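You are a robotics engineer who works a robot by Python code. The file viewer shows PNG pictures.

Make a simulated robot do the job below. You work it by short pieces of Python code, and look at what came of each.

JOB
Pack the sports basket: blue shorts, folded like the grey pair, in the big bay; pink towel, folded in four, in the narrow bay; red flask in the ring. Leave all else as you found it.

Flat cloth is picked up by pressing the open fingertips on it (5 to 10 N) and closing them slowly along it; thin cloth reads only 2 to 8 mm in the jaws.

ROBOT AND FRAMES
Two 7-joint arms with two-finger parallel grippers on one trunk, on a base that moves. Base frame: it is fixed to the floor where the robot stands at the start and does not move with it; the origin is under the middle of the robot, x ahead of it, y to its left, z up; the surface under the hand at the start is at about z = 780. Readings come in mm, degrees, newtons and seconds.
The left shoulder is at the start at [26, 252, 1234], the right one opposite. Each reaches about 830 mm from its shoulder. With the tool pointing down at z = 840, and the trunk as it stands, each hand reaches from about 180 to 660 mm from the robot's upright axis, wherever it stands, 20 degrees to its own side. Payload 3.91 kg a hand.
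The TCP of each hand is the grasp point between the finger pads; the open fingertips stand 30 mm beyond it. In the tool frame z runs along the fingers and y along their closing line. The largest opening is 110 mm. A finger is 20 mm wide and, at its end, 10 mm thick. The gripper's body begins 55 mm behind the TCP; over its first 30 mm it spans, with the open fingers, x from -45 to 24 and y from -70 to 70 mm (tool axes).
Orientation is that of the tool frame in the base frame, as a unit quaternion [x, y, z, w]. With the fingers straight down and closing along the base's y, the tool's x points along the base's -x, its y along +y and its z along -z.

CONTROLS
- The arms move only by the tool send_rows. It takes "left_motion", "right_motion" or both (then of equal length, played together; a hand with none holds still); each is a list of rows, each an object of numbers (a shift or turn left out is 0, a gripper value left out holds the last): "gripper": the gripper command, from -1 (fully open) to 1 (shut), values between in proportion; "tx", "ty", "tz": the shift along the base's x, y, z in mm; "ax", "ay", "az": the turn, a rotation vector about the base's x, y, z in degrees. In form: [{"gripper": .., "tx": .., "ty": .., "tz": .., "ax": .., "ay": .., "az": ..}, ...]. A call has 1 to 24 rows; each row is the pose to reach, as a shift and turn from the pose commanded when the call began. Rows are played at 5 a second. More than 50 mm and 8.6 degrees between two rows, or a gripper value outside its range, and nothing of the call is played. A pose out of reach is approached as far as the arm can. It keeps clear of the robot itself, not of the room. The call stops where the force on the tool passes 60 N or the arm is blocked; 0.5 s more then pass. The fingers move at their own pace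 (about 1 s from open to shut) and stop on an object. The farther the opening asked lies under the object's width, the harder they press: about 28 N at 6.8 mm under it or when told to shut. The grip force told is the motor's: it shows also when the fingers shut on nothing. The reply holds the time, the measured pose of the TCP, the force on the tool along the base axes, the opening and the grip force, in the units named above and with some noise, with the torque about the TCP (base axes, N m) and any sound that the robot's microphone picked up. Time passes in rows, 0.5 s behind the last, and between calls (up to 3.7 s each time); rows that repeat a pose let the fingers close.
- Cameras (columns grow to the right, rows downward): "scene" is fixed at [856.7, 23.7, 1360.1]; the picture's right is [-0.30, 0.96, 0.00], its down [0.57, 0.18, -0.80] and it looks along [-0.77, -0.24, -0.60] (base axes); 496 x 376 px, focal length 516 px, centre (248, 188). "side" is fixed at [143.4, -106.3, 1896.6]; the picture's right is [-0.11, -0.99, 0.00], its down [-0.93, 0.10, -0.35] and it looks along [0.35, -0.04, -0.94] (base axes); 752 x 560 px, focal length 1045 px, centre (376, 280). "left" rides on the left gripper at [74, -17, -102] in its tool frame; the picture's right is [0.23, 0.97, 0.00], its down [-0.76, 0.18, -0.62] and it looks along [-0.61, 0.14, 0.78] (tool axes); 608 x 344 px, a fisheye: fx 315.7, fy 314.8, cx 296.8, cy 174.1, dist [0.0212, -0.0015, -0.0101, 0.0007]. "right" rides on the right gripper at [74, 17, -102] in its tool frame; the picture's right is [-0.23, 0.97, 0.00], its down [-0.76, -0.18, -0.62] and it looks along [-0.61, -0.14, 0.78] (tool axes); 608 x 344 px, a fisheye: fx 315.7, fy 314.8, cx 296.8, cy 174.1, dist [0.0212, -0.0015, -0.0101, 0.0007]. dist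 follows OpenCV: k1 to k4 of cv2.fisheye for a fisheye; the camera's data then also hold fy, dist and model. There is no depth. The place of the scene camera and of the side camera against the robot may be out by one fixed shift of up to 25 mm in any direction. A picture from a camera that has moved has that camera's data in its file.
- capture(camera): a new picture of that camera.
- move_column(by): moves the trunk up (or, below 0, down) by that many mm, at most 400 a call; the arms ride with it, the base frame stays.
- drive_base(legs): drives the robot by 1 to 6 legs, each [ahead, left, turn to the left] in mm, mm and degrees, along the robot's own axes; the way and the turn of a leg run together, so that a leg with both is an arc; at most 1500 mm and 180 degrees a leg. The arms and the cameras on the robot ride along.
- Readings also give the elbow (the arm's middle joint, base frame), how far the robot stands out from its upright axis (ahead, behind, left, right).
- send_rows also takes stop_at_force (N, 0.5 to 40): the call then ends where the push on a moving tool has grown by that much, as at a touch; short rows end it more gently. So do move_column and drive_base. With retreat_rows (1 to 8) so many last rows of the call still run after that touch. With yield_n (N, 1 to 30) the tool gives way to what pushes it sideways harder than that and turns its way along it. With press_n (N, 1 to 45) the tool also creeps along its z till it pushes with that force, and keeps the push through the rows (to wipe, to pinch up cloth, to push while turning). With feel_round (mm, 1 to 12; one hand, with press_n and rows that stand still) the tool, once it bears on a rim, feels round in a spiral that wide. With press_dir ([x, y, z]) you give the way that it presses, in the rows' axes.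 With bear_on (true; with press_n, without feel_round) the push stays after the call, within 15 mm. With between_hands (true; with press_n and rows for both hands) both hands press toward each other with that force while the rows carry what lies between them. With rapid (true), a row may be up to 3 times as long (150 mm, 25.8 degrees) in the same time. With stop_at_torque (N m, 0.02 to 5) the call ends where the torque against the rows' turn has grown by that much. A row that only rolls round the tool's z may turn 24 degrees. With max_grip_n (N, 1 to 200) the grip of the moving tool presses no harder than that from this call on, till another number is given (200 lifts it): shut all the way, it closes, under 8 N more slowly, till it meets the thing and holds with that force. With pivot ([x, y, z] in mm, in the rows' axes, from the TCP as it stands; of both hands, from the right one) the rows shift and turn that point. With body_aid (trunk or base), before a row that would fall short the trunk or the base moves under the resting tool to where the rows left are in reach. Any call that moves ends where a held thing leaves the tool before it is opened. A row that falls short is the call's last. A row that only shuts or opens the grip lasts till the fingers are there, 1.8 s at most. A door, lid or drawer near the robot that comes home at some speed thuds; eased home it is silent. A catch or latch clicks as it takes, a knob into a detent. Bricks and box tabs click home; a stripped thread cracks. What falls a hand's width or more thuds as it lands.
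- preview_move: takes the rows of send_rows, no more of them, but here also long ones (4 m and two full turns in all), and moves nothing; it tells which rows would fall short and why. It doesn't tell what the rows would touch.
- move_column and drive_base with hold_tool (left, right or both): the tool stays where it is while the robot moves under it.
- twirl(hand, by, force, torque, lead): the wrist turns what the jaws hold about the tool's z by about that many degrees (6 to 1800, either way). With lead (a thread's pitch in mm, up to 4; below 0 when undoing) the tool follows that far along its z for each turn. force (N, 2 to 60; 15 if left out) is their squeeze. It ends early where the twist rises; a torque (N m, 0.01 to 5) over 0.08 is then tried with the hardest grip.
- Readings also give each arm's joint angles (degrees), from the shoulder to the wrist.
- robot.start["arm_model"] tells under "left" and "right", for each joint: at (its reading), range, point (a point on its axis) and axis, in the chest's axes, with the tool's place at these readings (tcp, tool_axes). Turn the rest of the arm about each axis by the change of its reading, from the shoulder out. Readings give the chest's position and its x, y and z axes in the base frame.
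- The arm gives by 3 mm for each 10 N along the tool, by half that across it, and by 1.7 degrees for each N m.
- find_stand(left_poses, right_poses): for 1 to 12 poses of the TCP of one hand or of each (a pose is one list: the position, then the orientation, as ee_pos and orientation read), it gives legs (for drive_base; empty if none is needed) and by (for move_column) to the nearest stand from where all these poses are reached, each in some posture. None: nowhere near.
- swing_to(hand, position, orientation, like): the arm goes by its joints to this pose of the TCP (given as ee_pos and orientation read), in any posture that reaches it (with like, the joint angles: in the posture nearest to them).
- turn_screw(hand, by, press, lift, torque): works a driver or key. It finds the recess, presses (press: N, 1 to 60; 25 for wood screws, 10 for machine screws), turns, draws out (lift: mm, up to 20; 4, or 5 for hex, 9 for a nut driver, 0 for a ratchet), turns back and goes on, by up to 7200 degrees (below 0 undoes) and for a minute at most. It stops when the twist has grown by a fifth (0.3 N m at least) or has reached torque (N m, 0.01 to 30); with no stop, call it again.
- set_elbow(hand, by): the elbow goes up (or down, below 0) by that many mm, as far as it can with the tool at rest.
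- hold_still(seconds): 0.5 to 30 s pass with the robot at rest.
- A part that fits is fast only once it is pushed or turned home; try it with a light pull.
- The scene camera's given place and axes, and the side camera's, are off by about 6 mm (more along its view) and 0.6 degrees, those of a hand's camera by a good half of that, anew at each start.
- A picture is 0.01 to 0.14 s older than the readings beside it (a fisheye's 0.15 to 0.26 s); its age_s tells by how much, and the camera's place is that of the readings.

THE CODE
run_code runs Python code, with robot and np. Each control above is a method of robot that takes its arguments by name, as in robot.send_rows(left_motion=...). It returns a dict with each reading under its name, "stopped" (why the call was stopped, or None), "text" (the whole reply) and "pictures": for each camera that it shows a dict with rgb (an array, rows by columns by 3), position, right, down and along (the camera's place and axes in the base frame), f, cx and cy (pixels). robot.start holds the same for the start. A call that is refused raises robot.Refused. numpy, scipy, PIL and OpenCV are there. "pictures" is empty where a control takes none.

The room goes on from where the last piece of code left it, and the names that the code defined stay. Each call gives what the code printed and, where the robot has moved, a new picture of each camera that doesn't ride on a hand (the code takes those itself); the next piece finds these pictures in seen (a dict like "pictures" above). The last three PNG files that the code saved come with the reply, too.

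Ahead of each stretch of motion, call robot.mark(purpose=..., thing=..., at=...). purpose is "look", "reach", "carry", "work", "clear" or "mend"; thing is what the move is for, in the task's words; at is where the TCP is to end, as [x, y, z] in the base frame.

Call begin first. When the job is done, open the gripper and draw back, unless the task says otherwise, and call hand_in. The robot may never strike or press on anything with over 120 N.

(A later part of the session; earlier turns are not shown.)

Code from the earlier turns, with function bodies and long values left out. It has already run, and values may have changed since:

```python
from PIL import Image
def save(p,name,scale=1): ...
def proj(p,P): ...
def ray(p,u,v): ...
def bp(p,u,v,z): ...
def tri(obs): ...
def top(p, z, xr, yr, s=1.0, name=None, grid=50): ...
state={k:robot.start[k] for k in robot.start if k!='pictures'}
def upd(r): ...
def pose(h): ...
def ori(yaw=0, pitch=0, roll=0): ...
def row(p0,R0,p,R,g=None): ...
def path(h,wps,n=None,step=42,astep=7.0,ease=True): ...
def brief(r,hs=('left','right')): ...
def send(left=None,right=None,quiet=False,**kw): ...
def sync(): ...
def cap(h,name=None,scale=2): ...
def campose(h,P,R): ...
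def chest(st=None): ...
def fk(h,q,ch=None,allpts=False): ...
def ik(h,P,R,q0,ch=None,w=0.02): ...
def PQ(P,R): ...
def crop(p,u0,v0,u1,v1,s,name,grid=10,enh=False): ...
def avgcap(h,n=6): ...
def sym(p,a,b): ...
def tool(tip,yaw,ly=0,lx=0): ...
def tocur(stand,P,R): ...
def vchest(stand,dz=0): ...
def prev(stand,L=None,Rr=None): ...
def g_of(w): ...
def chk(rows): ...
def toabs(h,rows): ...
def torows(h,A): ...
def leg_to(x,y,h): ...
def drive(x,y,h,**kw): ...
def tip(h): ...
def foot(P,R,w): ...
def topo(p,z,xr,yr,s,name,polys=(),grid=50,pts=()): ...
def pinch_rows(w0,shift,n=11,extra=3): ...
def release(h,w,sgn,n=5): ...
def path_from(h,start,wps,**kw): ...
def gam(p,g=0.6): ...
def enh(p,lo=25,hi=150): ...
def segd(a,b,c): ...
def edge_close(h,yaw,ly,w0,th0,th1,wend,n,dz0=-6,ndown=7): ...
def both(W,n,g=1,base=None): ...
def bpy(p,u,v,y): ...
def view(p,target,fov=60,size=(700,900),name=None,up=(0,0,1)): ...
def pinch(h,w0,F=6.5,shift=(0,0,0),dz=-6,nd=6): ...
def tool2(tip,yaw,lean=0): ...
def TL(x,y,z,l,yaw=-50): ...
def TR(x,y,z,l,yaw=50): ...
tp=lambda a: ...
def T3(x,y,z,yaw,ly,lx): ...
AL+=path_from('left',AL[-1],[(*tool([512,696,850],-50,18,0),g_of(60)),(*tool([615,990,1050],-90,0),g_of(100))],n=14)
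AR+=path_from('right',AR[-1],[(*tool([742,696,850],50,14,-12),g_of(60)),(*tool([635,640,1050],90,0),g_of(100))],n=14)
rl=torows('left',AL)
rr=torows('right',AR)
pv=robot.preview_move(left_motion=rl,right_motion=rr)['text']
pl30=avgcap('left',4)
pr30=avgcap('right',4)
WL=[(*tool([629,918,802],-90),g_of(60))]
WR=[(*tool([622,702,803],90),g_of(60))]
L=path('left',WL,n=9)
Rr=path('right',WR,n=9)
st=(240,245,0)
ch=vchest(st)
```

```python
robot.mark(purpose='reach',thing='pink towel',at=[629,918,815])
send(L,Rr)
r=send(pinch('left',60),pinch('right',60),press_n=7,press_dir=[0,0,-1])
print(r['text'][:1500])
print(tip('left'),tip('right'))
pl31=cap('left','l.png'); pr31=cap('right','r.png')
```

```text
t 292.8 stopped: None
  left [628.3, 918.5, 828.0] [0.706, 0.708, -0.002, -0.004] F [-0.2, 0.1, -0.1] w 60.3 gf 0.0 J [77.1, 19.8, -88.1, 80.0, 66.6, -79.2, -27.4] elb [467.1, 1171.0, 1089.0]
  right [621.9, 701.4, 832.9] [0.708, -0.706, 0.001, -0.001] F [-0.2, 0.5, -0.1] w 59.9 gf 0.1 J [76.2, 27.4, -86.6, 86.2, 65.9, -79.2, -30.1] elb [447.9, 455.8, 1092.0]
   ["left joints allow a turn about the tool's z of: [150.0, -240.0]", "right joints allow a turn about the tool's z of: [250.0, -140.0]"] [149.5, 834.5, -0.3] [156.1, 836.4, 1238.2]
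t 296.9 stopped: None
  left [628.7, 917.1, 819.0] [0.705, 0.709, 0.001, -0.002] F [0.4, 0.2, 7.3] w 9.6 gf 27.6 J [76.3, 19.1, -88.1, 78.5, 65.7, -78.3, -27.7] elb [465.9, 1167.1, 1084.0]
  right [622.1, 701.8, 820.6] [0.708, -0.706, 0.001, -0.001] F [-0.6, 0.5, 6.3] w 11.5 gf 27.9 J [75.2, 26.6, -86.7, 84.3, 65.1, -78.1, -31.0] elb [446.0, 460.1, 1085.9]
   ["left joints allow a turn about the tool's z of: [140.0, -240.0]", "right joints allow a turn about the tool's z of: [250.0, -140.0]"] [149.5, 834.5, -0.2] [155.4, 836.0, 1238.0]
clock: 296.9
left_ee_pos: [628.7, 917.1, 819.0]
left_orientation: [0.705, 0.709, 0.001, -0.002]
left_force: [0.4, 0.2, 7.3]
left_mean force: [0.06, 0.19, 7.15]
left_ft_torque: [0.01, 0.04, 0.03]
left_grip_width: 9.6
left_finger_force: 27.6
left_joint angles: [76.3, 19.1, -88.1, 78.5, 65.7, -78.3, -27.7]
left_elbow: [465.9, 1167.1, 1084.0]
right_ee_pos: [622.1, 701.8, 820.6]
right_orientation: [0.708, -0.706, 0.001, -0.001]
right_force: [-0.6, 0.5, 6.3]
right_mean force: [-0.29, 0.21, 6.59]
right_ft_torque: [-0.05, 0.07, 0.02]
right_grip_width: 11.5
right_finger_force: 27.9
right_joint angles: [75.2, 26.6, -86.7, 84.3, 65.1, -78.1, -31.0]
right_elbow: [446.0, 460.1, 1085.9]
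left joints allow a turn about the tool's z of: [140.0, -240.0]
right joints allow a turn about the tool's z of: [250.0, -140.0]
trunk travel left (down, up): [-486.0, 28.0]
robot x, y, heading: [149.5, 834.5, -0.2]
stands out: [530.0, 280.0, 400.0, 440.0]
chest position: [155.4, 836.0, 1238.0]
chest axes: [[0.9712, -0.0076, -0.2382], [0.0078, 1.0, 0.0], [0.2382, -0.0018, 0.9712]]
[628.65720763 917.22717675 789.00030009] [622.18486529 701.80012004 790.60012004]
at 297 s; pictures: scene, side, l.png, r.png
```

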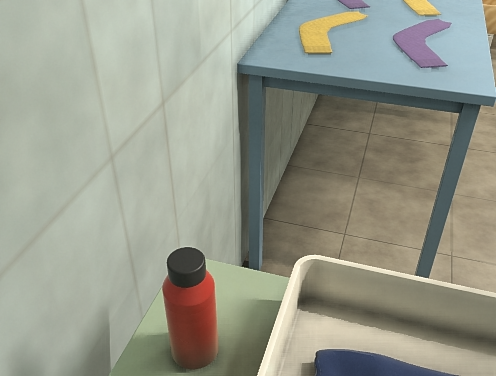

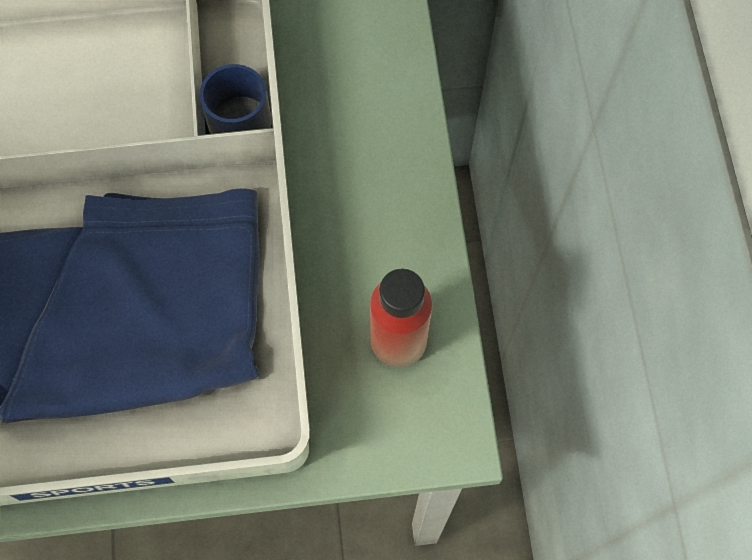

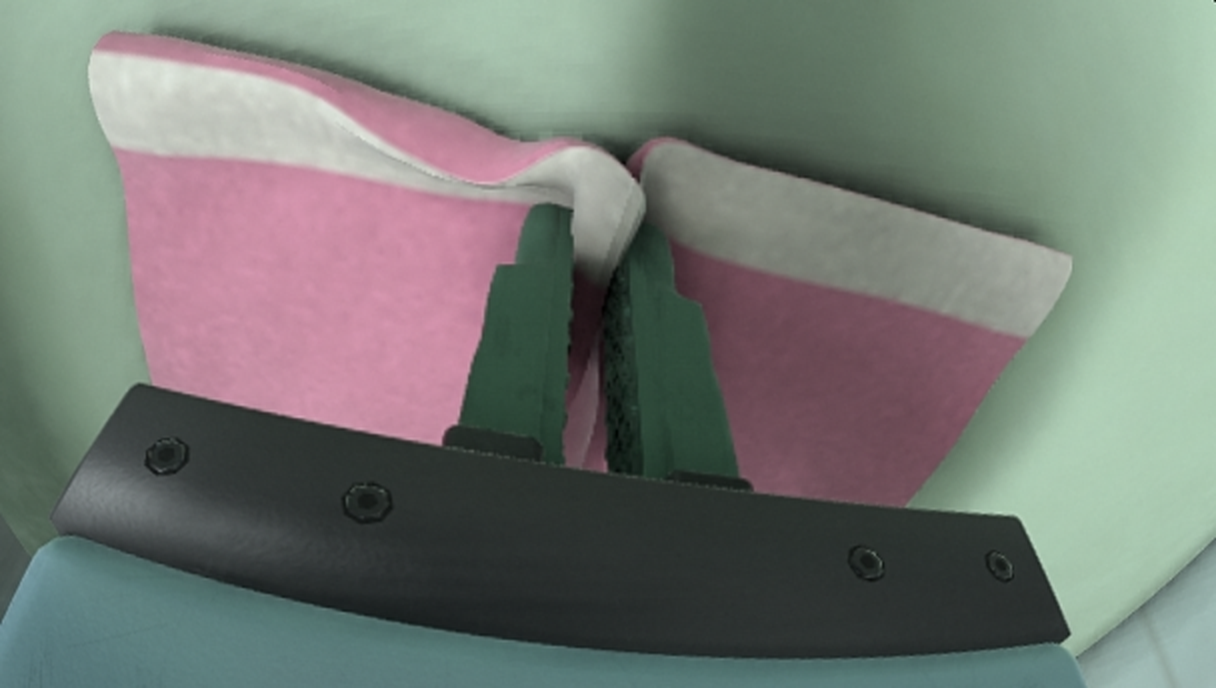

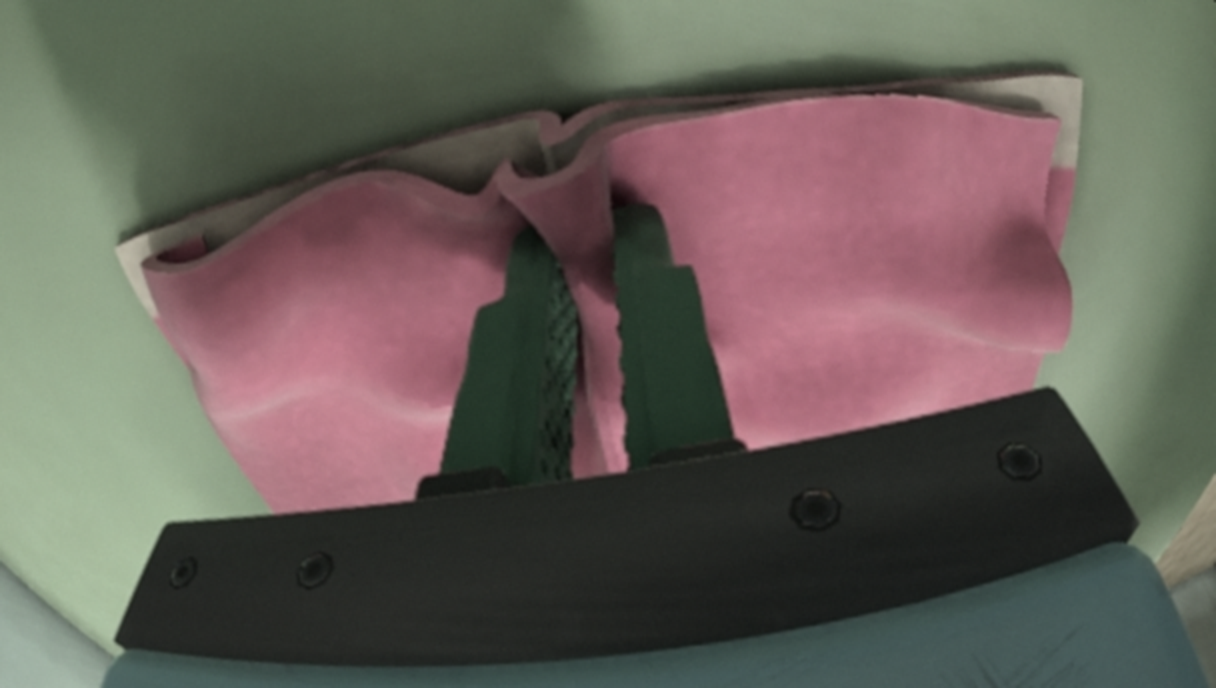

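```python
robot.mark(purpose='work',thing='pink towel',at=[627,918,1060])
base=((628.7,917.2),(622.2,701.8))
AL=toabs('left',path('left',[(*tool([628,918.2,900],-90,0,0),1),(*tool([626,919,1030],-90,0,-6),1)],n=14))
AR=toabs('right',path('right',[(*tool([623,700.8,901],90,0,0),1),(*tool([625,700,1031],90,0,-6),1)],n=14))
L=torows('left',AL); Rr=torows('right',AR); print(chk(L),chk(Rr))
print(robot.preview_move(left_motion=L,right_motion=Rr)['text'])
send(L,Rr)
pl32=cap('left','l.png'); pr32=cap('right','r.png')
```

```text
(14, np.float64(19.3), np.float64(0.9)) (14, np.float64(19.2), np.float64(0.9))
every row is in reach
t 300.2 stopped: None
  left [622.4, 920.3, 1056.3] [0.706, 0.706, 0.035, 0.032] F [0.0, -0.1, -0.7] w 8.9 gf 25.8 J [94.8, 25.1, -76.3, 99.7, 78.1, -99.6, -17.6] elb [489.9, 1201.1, 1190.0]
  right [622.4, 699.3, 1057.3] [0.706, -0.706, 0.035, -0.034] F [-0.1, 0.8, -0.3] w 10.7 gf 27.5 J [94.0, 32.2, -75.0, 103.1, 78.6, -99.3, -22.2] elb [467.1, 429.0, 1190.1]
   ["left joints allow a turn about the tool's z of: [150.0, -190.0]", "right joints allow a turn about the tool's z of: [200.0, -150.0]"] [149.5, 834.5, -0.3] [156.5, 836.1, 1237.8]
at 302 s; pictures: scene, side, l.png, r.png
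```

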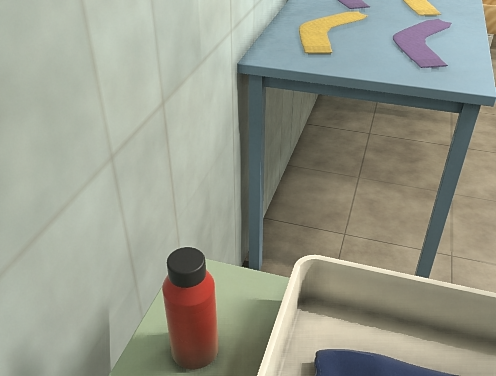

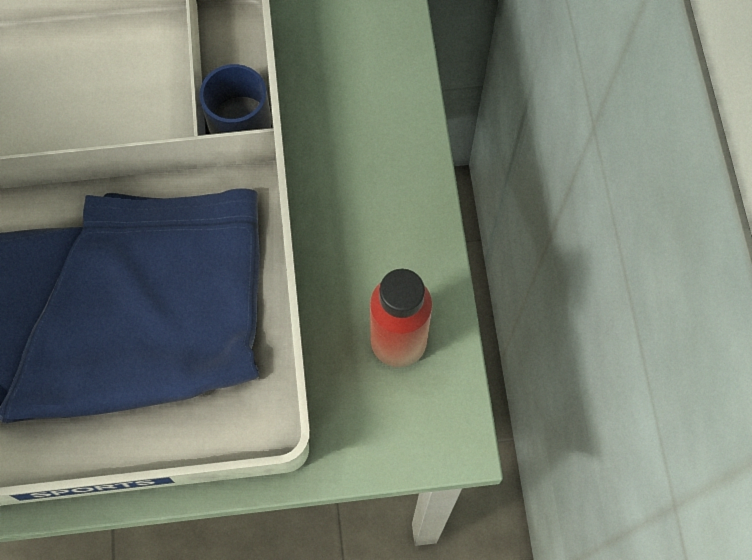

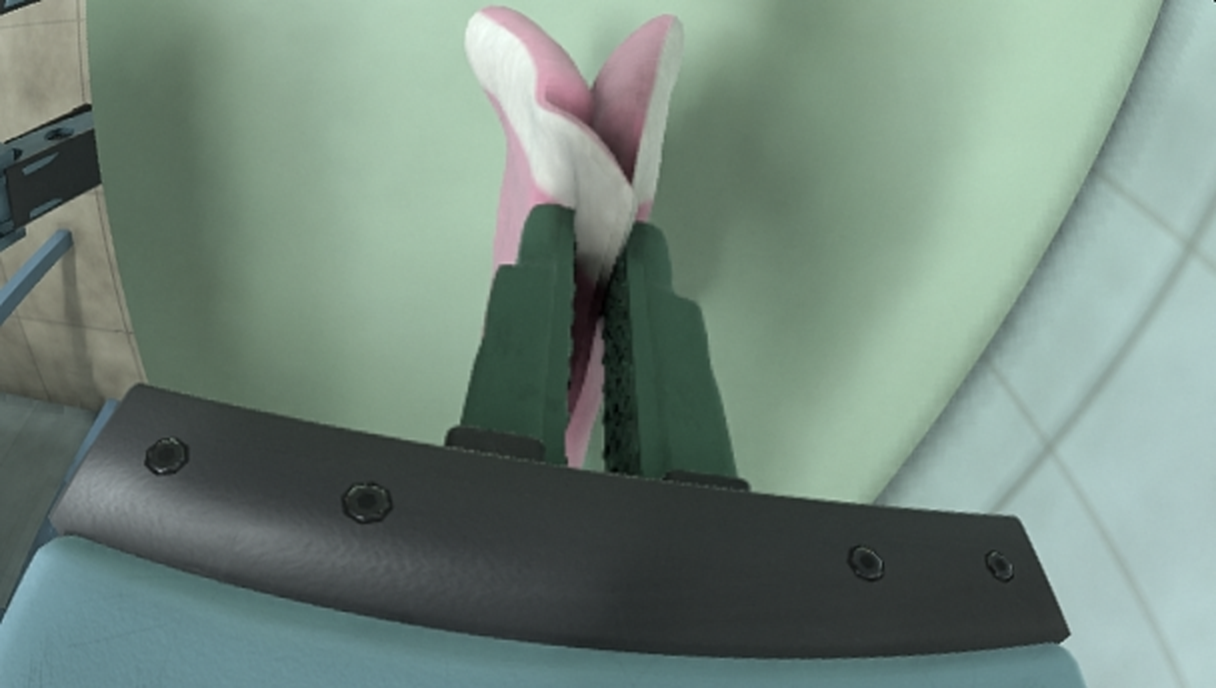

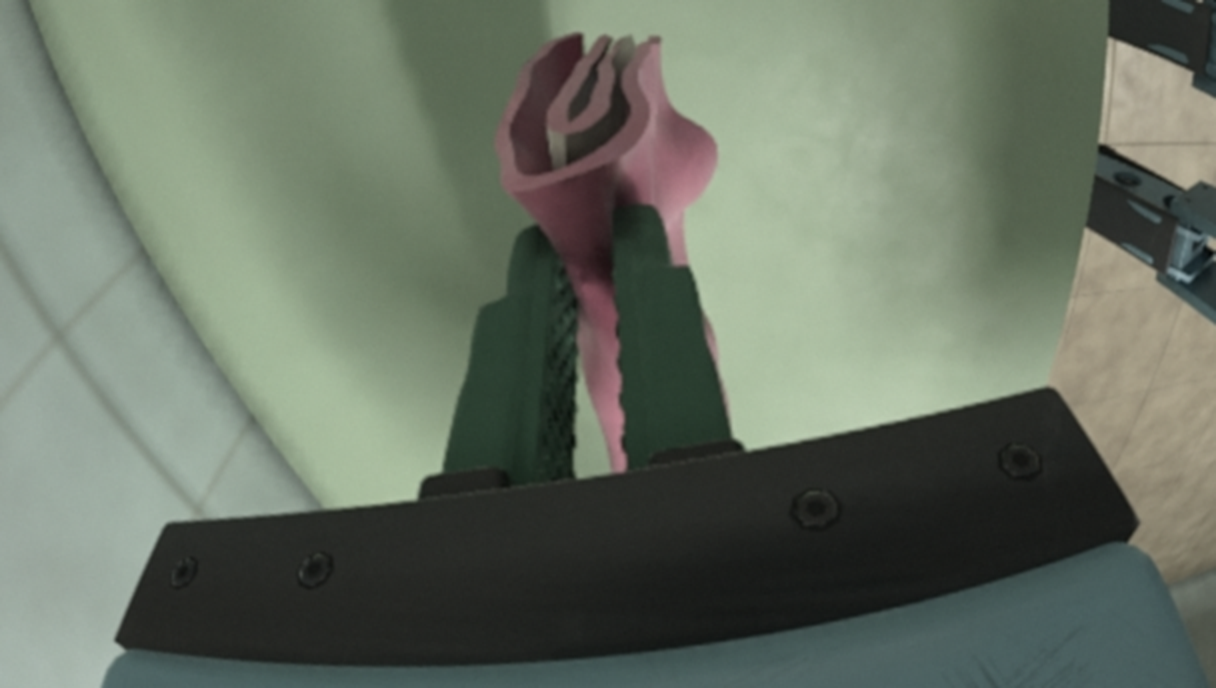

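```python
for nm,p,pts in(('L',pl32,[(485,12),(672,18)]),('R',pr32,[(580,36),(607,38),(628,38),(657,38)])):
    for u,v in pts:
        print(nm,[np.round(bp(p,u/2,v/2,z)) for z in(915,905,895)])
print(tip('left'),tip('right'))
robot.mark(purpose='carry',thing='pink towel',at=[713,330,1057])
drive(238,246,0)
pl33=avgcap('left',4); pr33=avgcap('right',4)
save(pl33,'l.png',2); save(pr33,'r.png',2)
print(tip('left'),tip('right'))
```

```text
L [array([588., 954., 915.]), array([588., 953., 905.]), array([588., 951., 895.])]
L [array([657., 966., 915.]), array([659., 965., 905.]), array([662., 964., 895.])]
R [array([634., 667., 915.]), array([636., 669., 905.]), array([637., 671., 895.])]
R [array([624., 670., 915.]), array([625., 672., 905.]), array([627., 674., 895.])]
R [array([616., 672., 915.]), array([617., 673., 905.]), array([618., 675., 895.])]
R [array([606., 674., 915.]), array([606., 676., 905.]), array([607., 678., 895.])]
[ 625.2406169   920.4271918  1026.43505872] [ 625.32502499  699.25760833 1027.4429668 ]
leg [ 9.000e+01 -5.883e+02  3.000e-01]
t 307.6 stopped: None
  left [707.9, 339.0, 1056.4] [0.707, 0.706, 0.037, 0.033] F [0.0, -0.6, -0.4] w 8.9 gf 25.3 J [94.8, 25.2, -76.4, 100.0, 77.9, -99.6, -17.4] elb [575.1, 619.9, 1191.0]
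  right [706.8, 118.1, 1057.3] [-0.706, 0.707, -0.035, 0.034] F [-0.2, 0.6, -0.4] w 10.7 gf 27.5 J [94.0, 32.2, -75.0, 103.2, 78.6, -99.3, -22.1] elb [551.0, -151.8, 1190.1]
   [] [232.7, 256.7, -0.6] [242.0, 255.7, 1237.8]
[ 710.86521684  339.16733567 1026.5473705 ] [ 709.72293333  118.05556959 1027.44276492]
at 312 s; pictures: scene, side, l.png, r.png
```

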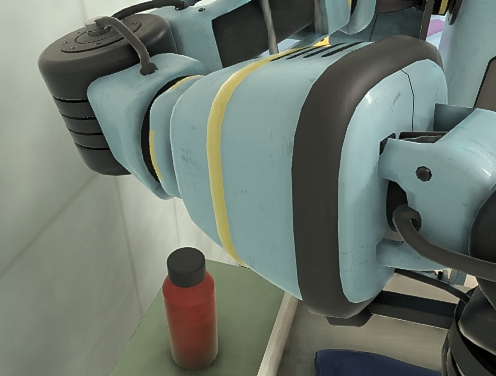

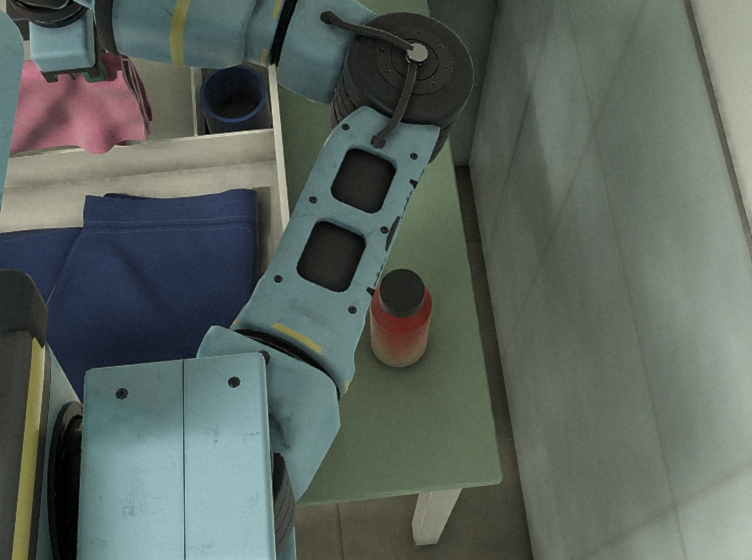

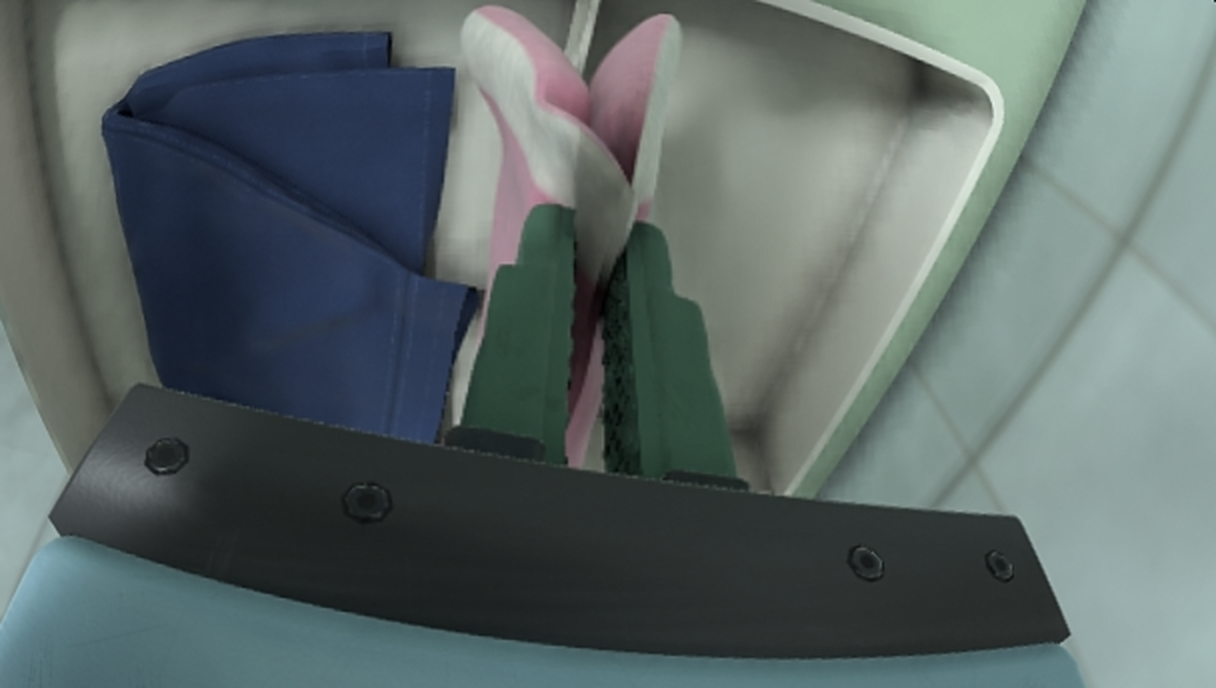

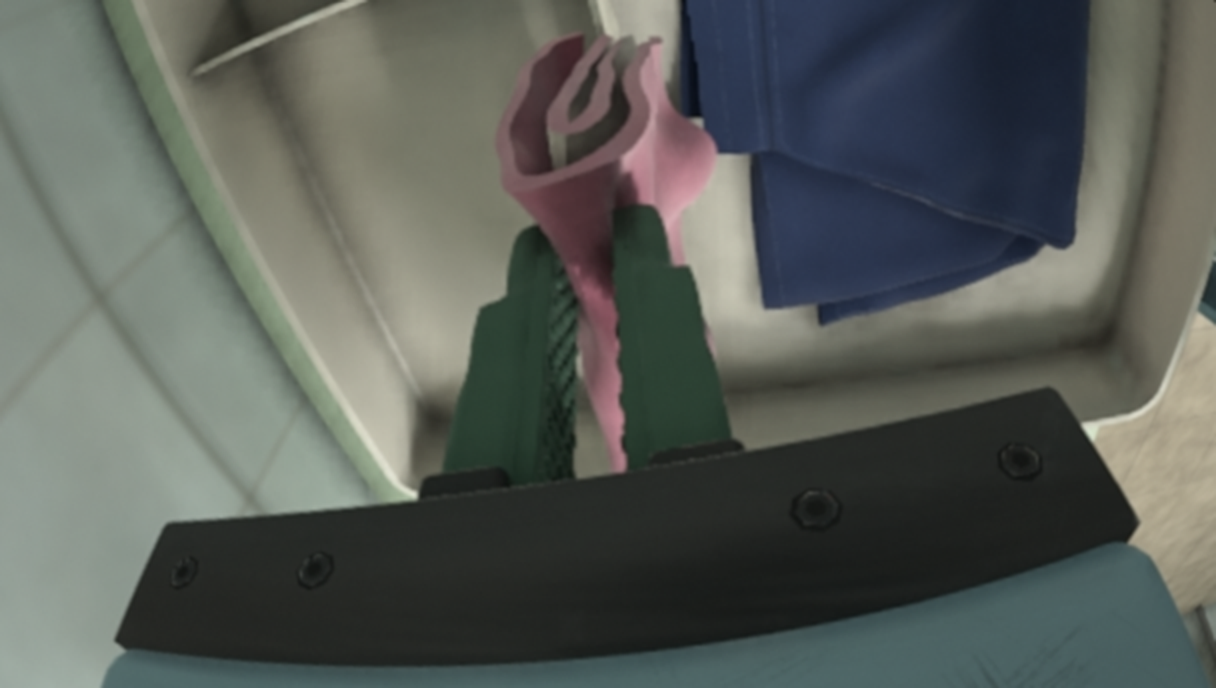

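```python
a=topo(pl33,875,(650,1000),(0,450),2,'a.png'); b=topo(pr33,875,(650,1000),(0,450),2,'b.png')
c=topo(pl33,787,(650,1000),(0,450),1.5,'c.png'); d=topo(pr33,787,(650,1000),(0,450),1.5,'d.png')
Image.fromarray(np.hstack([c,d])).save('cd.png')
Image.fromarray(a).save('a.png'); Image.fromarray(b).save('b.png'); Image.fromarray(np.hstack([c,d])).save('cd.png')
```

```text
at 312 s; pictures: a.png, b.png, cd.png
```

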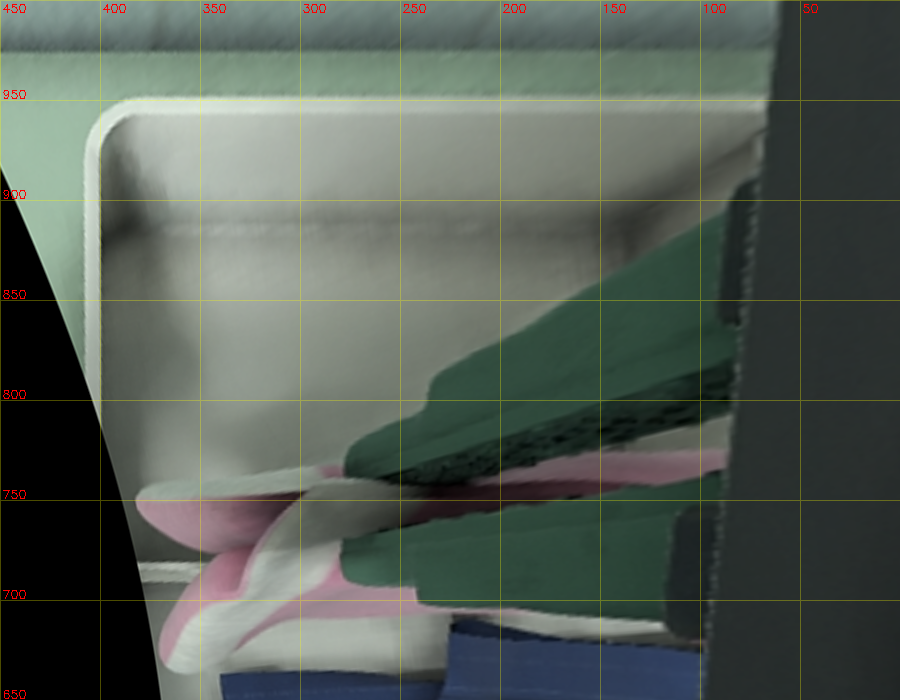

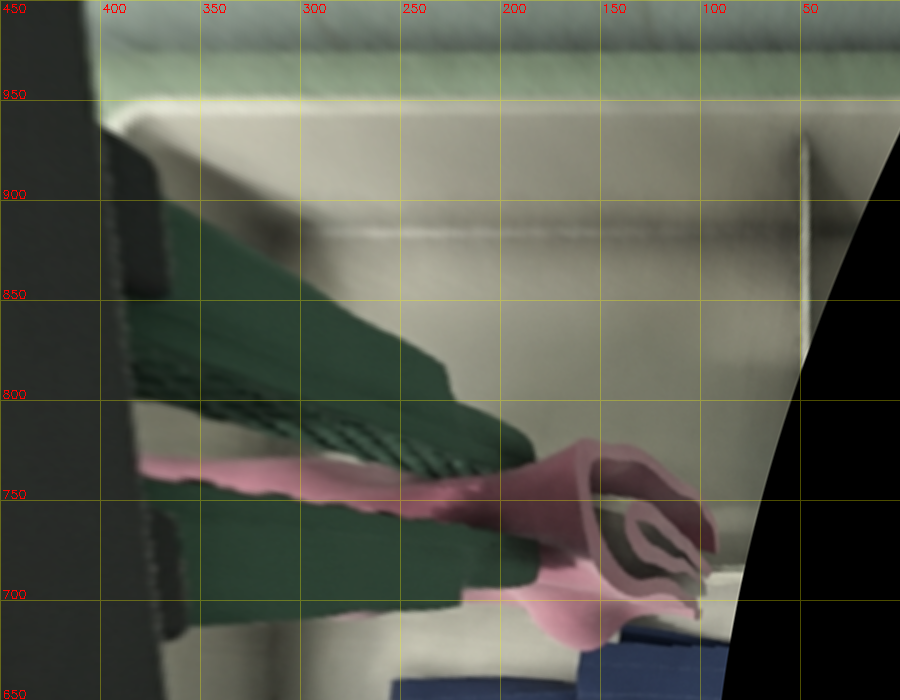

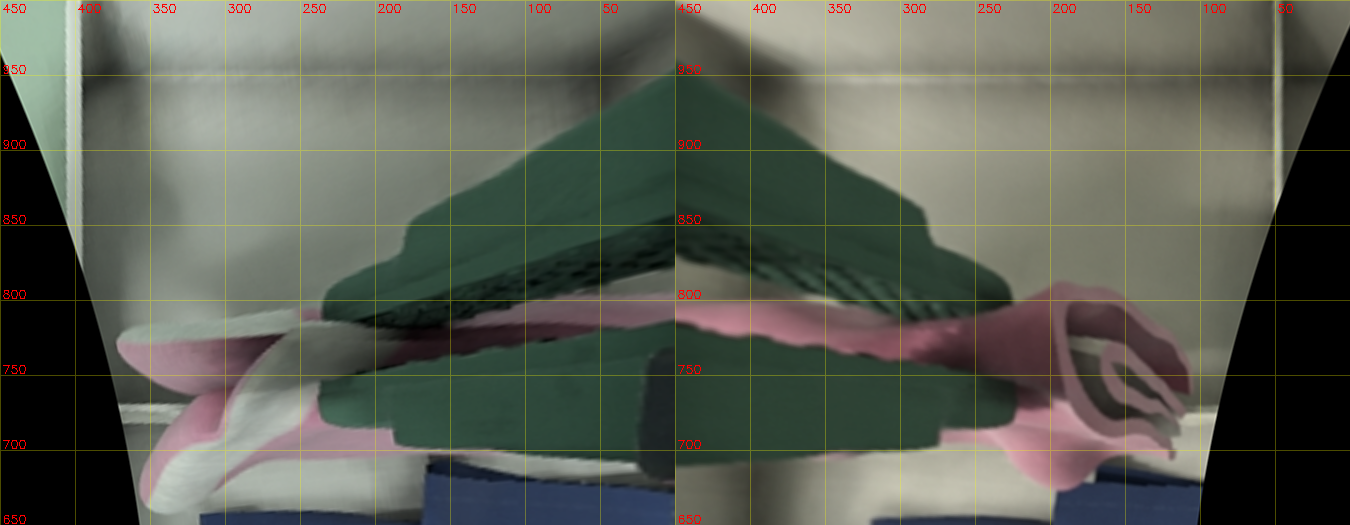

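```python
def two(W,n,g=1):
    AL=toabs('left',path('left',[(*tool([x,yl,z],-90,0,l),g) for x,yl,z,l in W],n=n))
    AR=toabs('right',path('right',[(*tool([x,yl-221,z+1],90,0,l),g) for x,yl,z,l in W],n=n))
    return AL,AR
AL,AR=two([(790,331,1018,-14),(860,327,965,-22),(888,327,928,-25),(922,327,917,-25)],18)
L=torows('left',AL); Rr=torows('right',AR); print(chk(L),chk(Rr))
print(robot.preview_move(left_motion=L,right_motion=Rr)['text'])
q=state['right_joint angles']
for P,R,g in AR[::4]+[(*tool([792,106,813],90,0,-20),1)]:
    q,e1,e2=ik('right',P,R,q); _,_,pts=fk('right',q,None,True)
    print(np.round(P),q,e1,np.round(pts[3]),round(segd(pts[3],pts[5],np.array([485,-168,950]))),round(segd(pts[1],pts[3],np.array([485,-168,950]))))
```

```text
(18, np.float64(15.8), np.float64(1.6)) (18, np.float64(15.9), np.float64(1.6))
every row is in reach
[ 712.  117. 1057.] [ 94.1  32.  -75.1 102.5  78.1 -98.9 -22.8] 0.0 [ 552. -151. 1190.] 249 249
[ 770.  111. 1051.] [ 94.7  30.1 -76.6  93.5  71.6 -93.1 -29.9] 0.0 [ 557. -141. 1191.] 253 252
[ 820.  107. 1025.] [ 93.2  27.6 -78.6  84.9  65.  -85.  -34.8] 0.0 [ 562. -128. 1181.] 247 246
[859. 106. 977.] [ 89.7  24.4 -81.   76.   58.5 -75.1 -37.6] 0.0 [ 564. -110. 1160.] 232 232
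[904. 106. 946.] [ 88.3  17.6 -81.5  59.6  57.8 -67.2 -45. ] 0.0 [ 573.  -72. 1149.] 238 238
[782. 106. 841.] [ 76.4  28.1 -86.2  84.2  48.6 -68.4 -27.7] 0.0 [ 531. -130. 1092.] 155 155
at 312 s; pictures: scene, side
```

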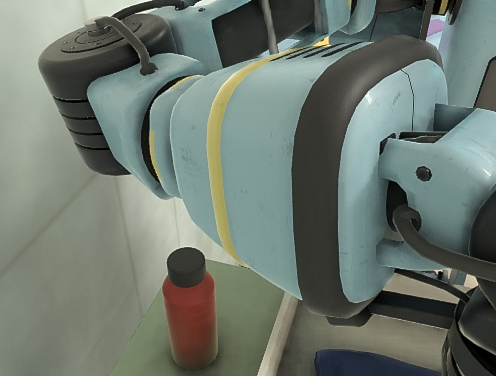

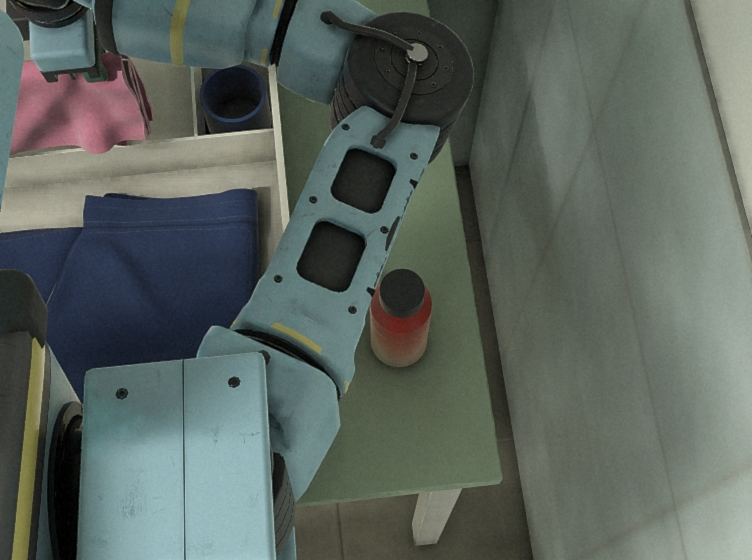

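```python
robot.mark(purpose='carry',thing='pink towel',at=[782,327,841])
send(L,Rr)
pl34=avgcap('left',3); pr34=avgcap('right',3)
save(pl34,'l.png',2); save(pr34,'r.png',2)
print(tip('left'),tip('right'))
```

```text
t 316.0 stopped: None
  left [908.6, 327.1, 944.6] [0.693, 0.689, 0.151, 0.151] F [-0.2, -0.3, -0.8] w 8.5 gf 24.8 J [89.0, 6.9, -82.3, 50.0, 57.0, -67.5, -42.6] elb [586.9, 515.2, 1151.9]
  right [909.2, 106.6, 945.0] [-0.69, 0.69, -0.153, 0.154] F [-0.1, 0.1, 0.7] w 10.4 gf 27.3 J [87.8, 16.4, -80.3, 57.0, 57.4, -66.8, -46.6] elb [573.9, -65.0, 1148.1]
   ["left joints allow a turn about the tool's z of: [130.0, -240.0]", "right joints allow a turn about the tool's z of: [260.0, -130.0]"] [232.7, 256.8, -0.6] [241.3, 256.3, 1238.3]
[921.11376213 327.06378072 917.33455583] [921.91838491 106.64142796 917.82940985]
at 316 s; pictures: scene, side, l.png, r.png
```

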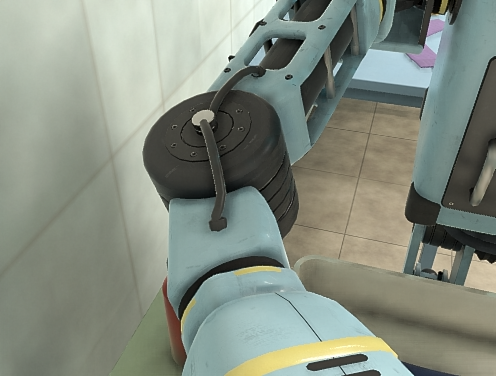

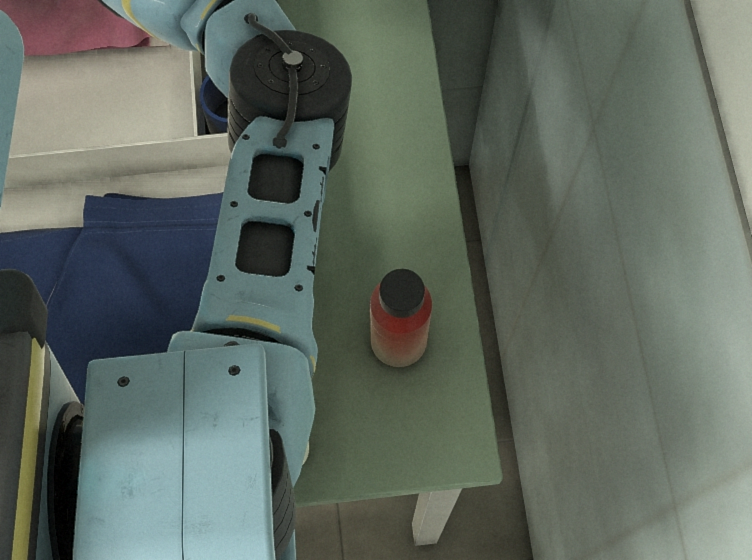

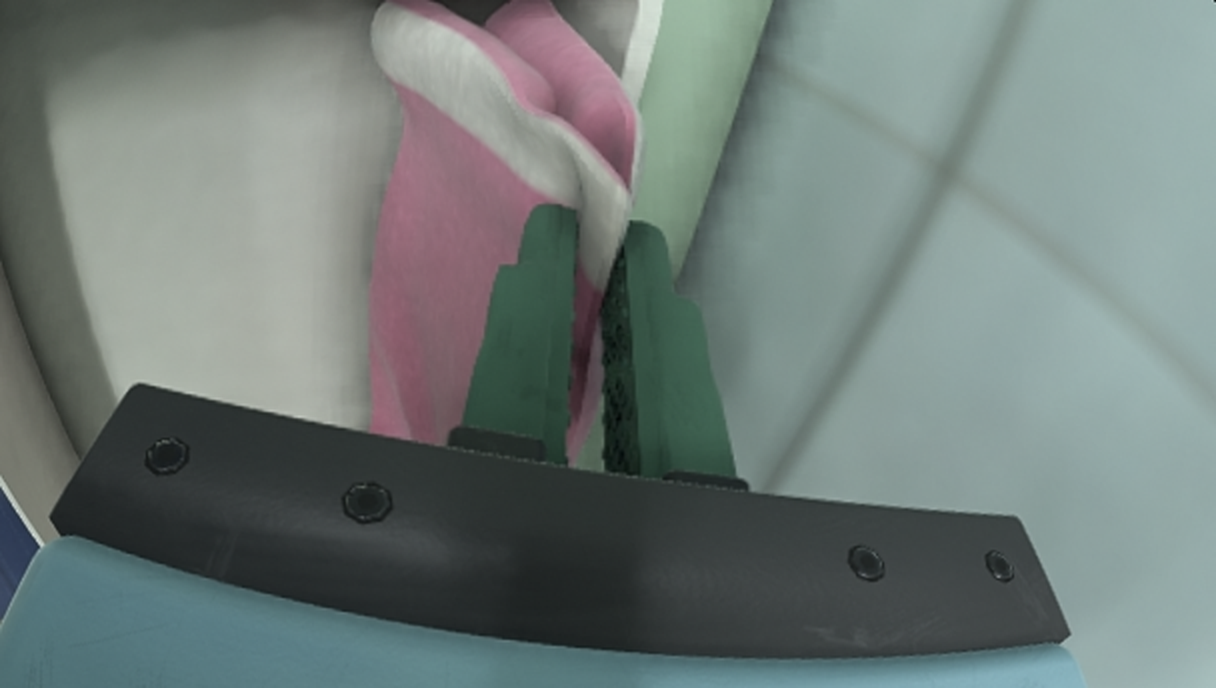

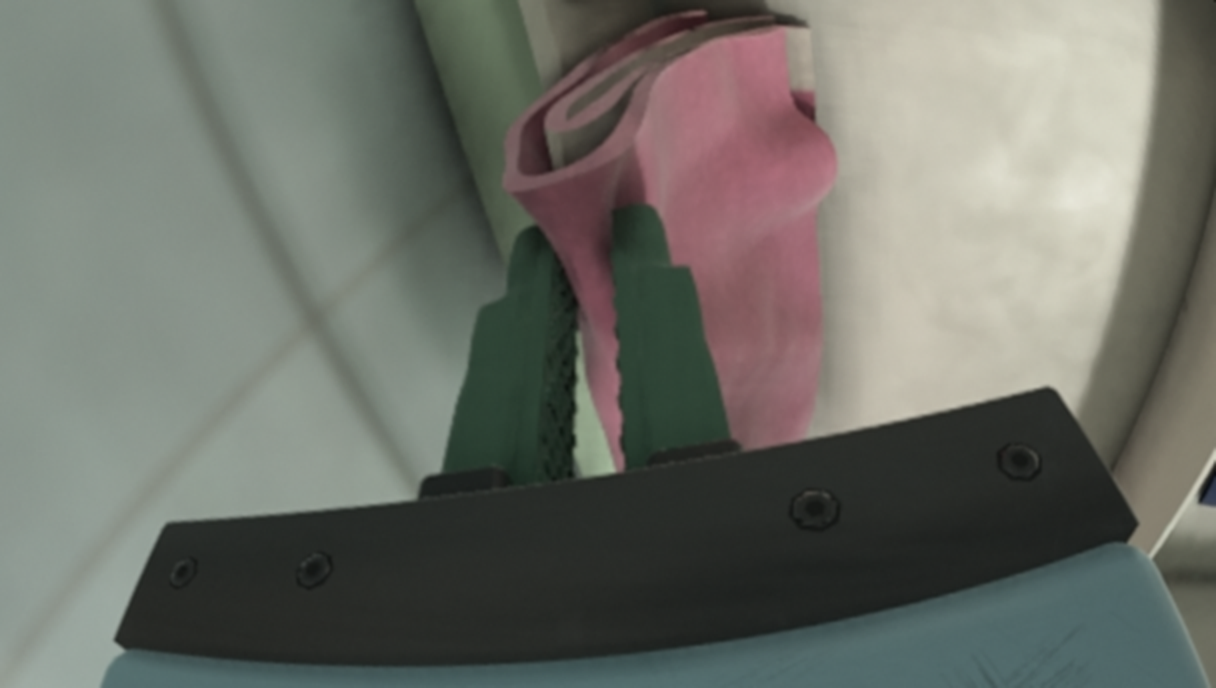

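```python
for nm,p,pts in(('L',pl34,[(385,5),(405,110),(372,280),(372,420),(535,2)]),('R',pr34,[(808,27),(785,27),(770,17),(703,12),(815,100),(822,300),(810,440)])):
    for u,v in pts:
        print(nm,(u,v),[np.round(bp(p,u/2,v/2,z)) for z in(800,790)])
sd=seen['side']
print([np.round(bp(sd,u,v,790)) for u,v in[(149,44),(100,49),(20,57)]])
crop(sd,0,0,260,170,4,'s.png')
```

```text
L (385, 5) [array([886., 361., 800.]), array([887., 359., 790.])]
L (405, 110) [array([897., 321., 800.]), array([899., 318., 790.])]
L (372, 280) [array([888., 244., 800.]), array([890., 237., 790.])]
L (372, 420) [array([888., 155., 800.]), array([890., 145., 790.])]
L (535, 2) [array([941., 367., 800.]), array([945., 365., 790.])]
R (808, 27) [array([885.,  82., 800.]), array([887.,  84., 790.])]
R (785, 27) [array([893.,  82., 800.]), array([895.,  84., 790.])]
R (770, 17) [array([898.,  78., 800.]), array([901.,  80., 790.])]
R (703, 12) [array([923.,  74., 800.]), array([926.,  76., 790.])]
R (815, 100) [array([885., 110., 800.]), array([887., 113., 790.])]
R (822, 300) [array([886., 202., 800.]), array([888., 210., 790.])]
R (810, 440) [array([892., 297., 800.]), array([894., 309., 790.])]
[array([899.,  92., 790.]), array([899., 152., 790.]), array([898., 250., 790.])]
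at 316 s; pictures: s.png
```

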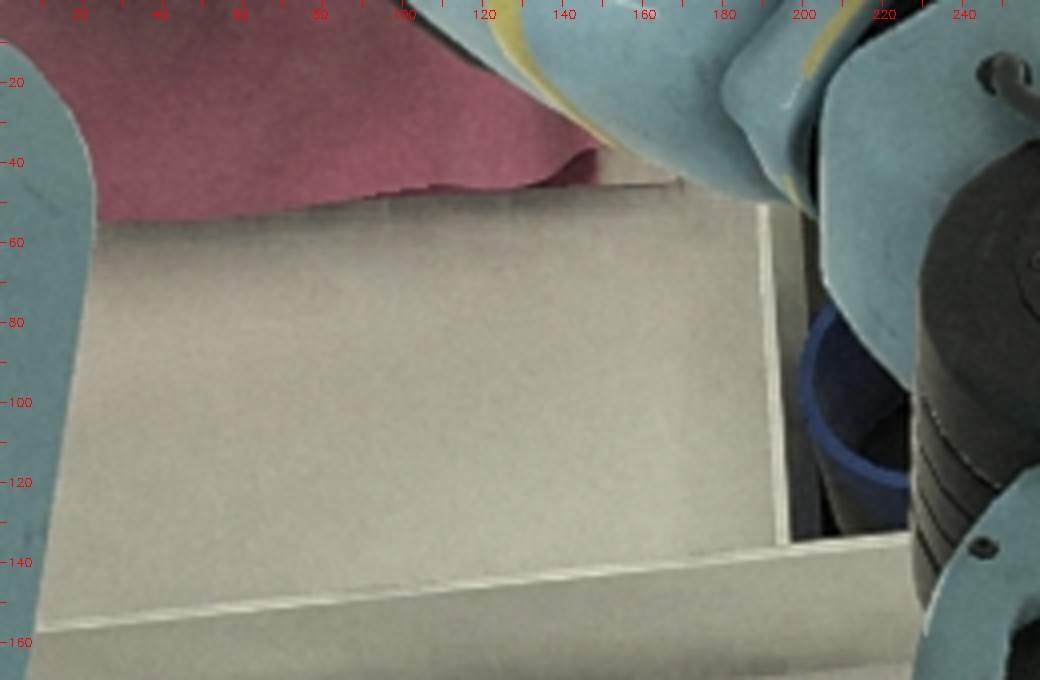

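```python
AL,AR=two([(929,329,931,-27)],4)
L=torows('left',AL); Rr=torows('right',AR); print(chk(L),chk(Rr))
print(robot.preview_move(left_motion=L,right_motion=Rr)['text'])
send(L,Rr)
pl35=avgcap('left',3); pr35=avgcap('right',3)
c=topo(pl35,795,(700,1000),(0,450),1.5,'c.png'); d=topo(pr35,795,(700,1000),(0,450),1.5,'d.png')
save(pl35,'l.png',2); save(pr35,'r.png',2); Image.fromarray(np.hstack([c,d])).save('cd.png')
print(tip('left'),tip('right'))
```

```text
(4, np.float64(5.5), np.float64(0.7)) (4, np.float64(5.5), np.float64(0.7))
every row is in reach
t 317.5 stopped: None
  left [915.0, 329.4, 958.0] [0.689, 0.687, 0.166, 0.164] F [-0.1, -0.7, -0.8] w 8.5 gf 25.1 J [89.9, 7.8, -82.3, 51.6, 55.4, -67.2, -41.3] elb [588.0, 520.0, 1156.9]
  right [915.1, 108.2, 959.2] [-0.688, 0.688, -0.164, 0.165] F [0.0, 0.0, 0.7] w 10.4 gf 27.1 J [88.7, 16.5, -79.9, 57.6, 56.5, -66.7, -46.1] elb [575.0, -65.1, 1153.0]
   ["left joints allow a turn about the tool's z of: [130.0, -250.0]", "right joints allow a turn about the tool's z of: [260.0, -130.0]"] [232.7, 256.9, -0.6] [241.4, 256.5, 1238.3]
[928.60698083 329.46268841 931.2633932 ] [928.67014176 108.24124663 932.44463509]
at 318 s; pictures: scene, side, l.png, r.png, cd.png
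```

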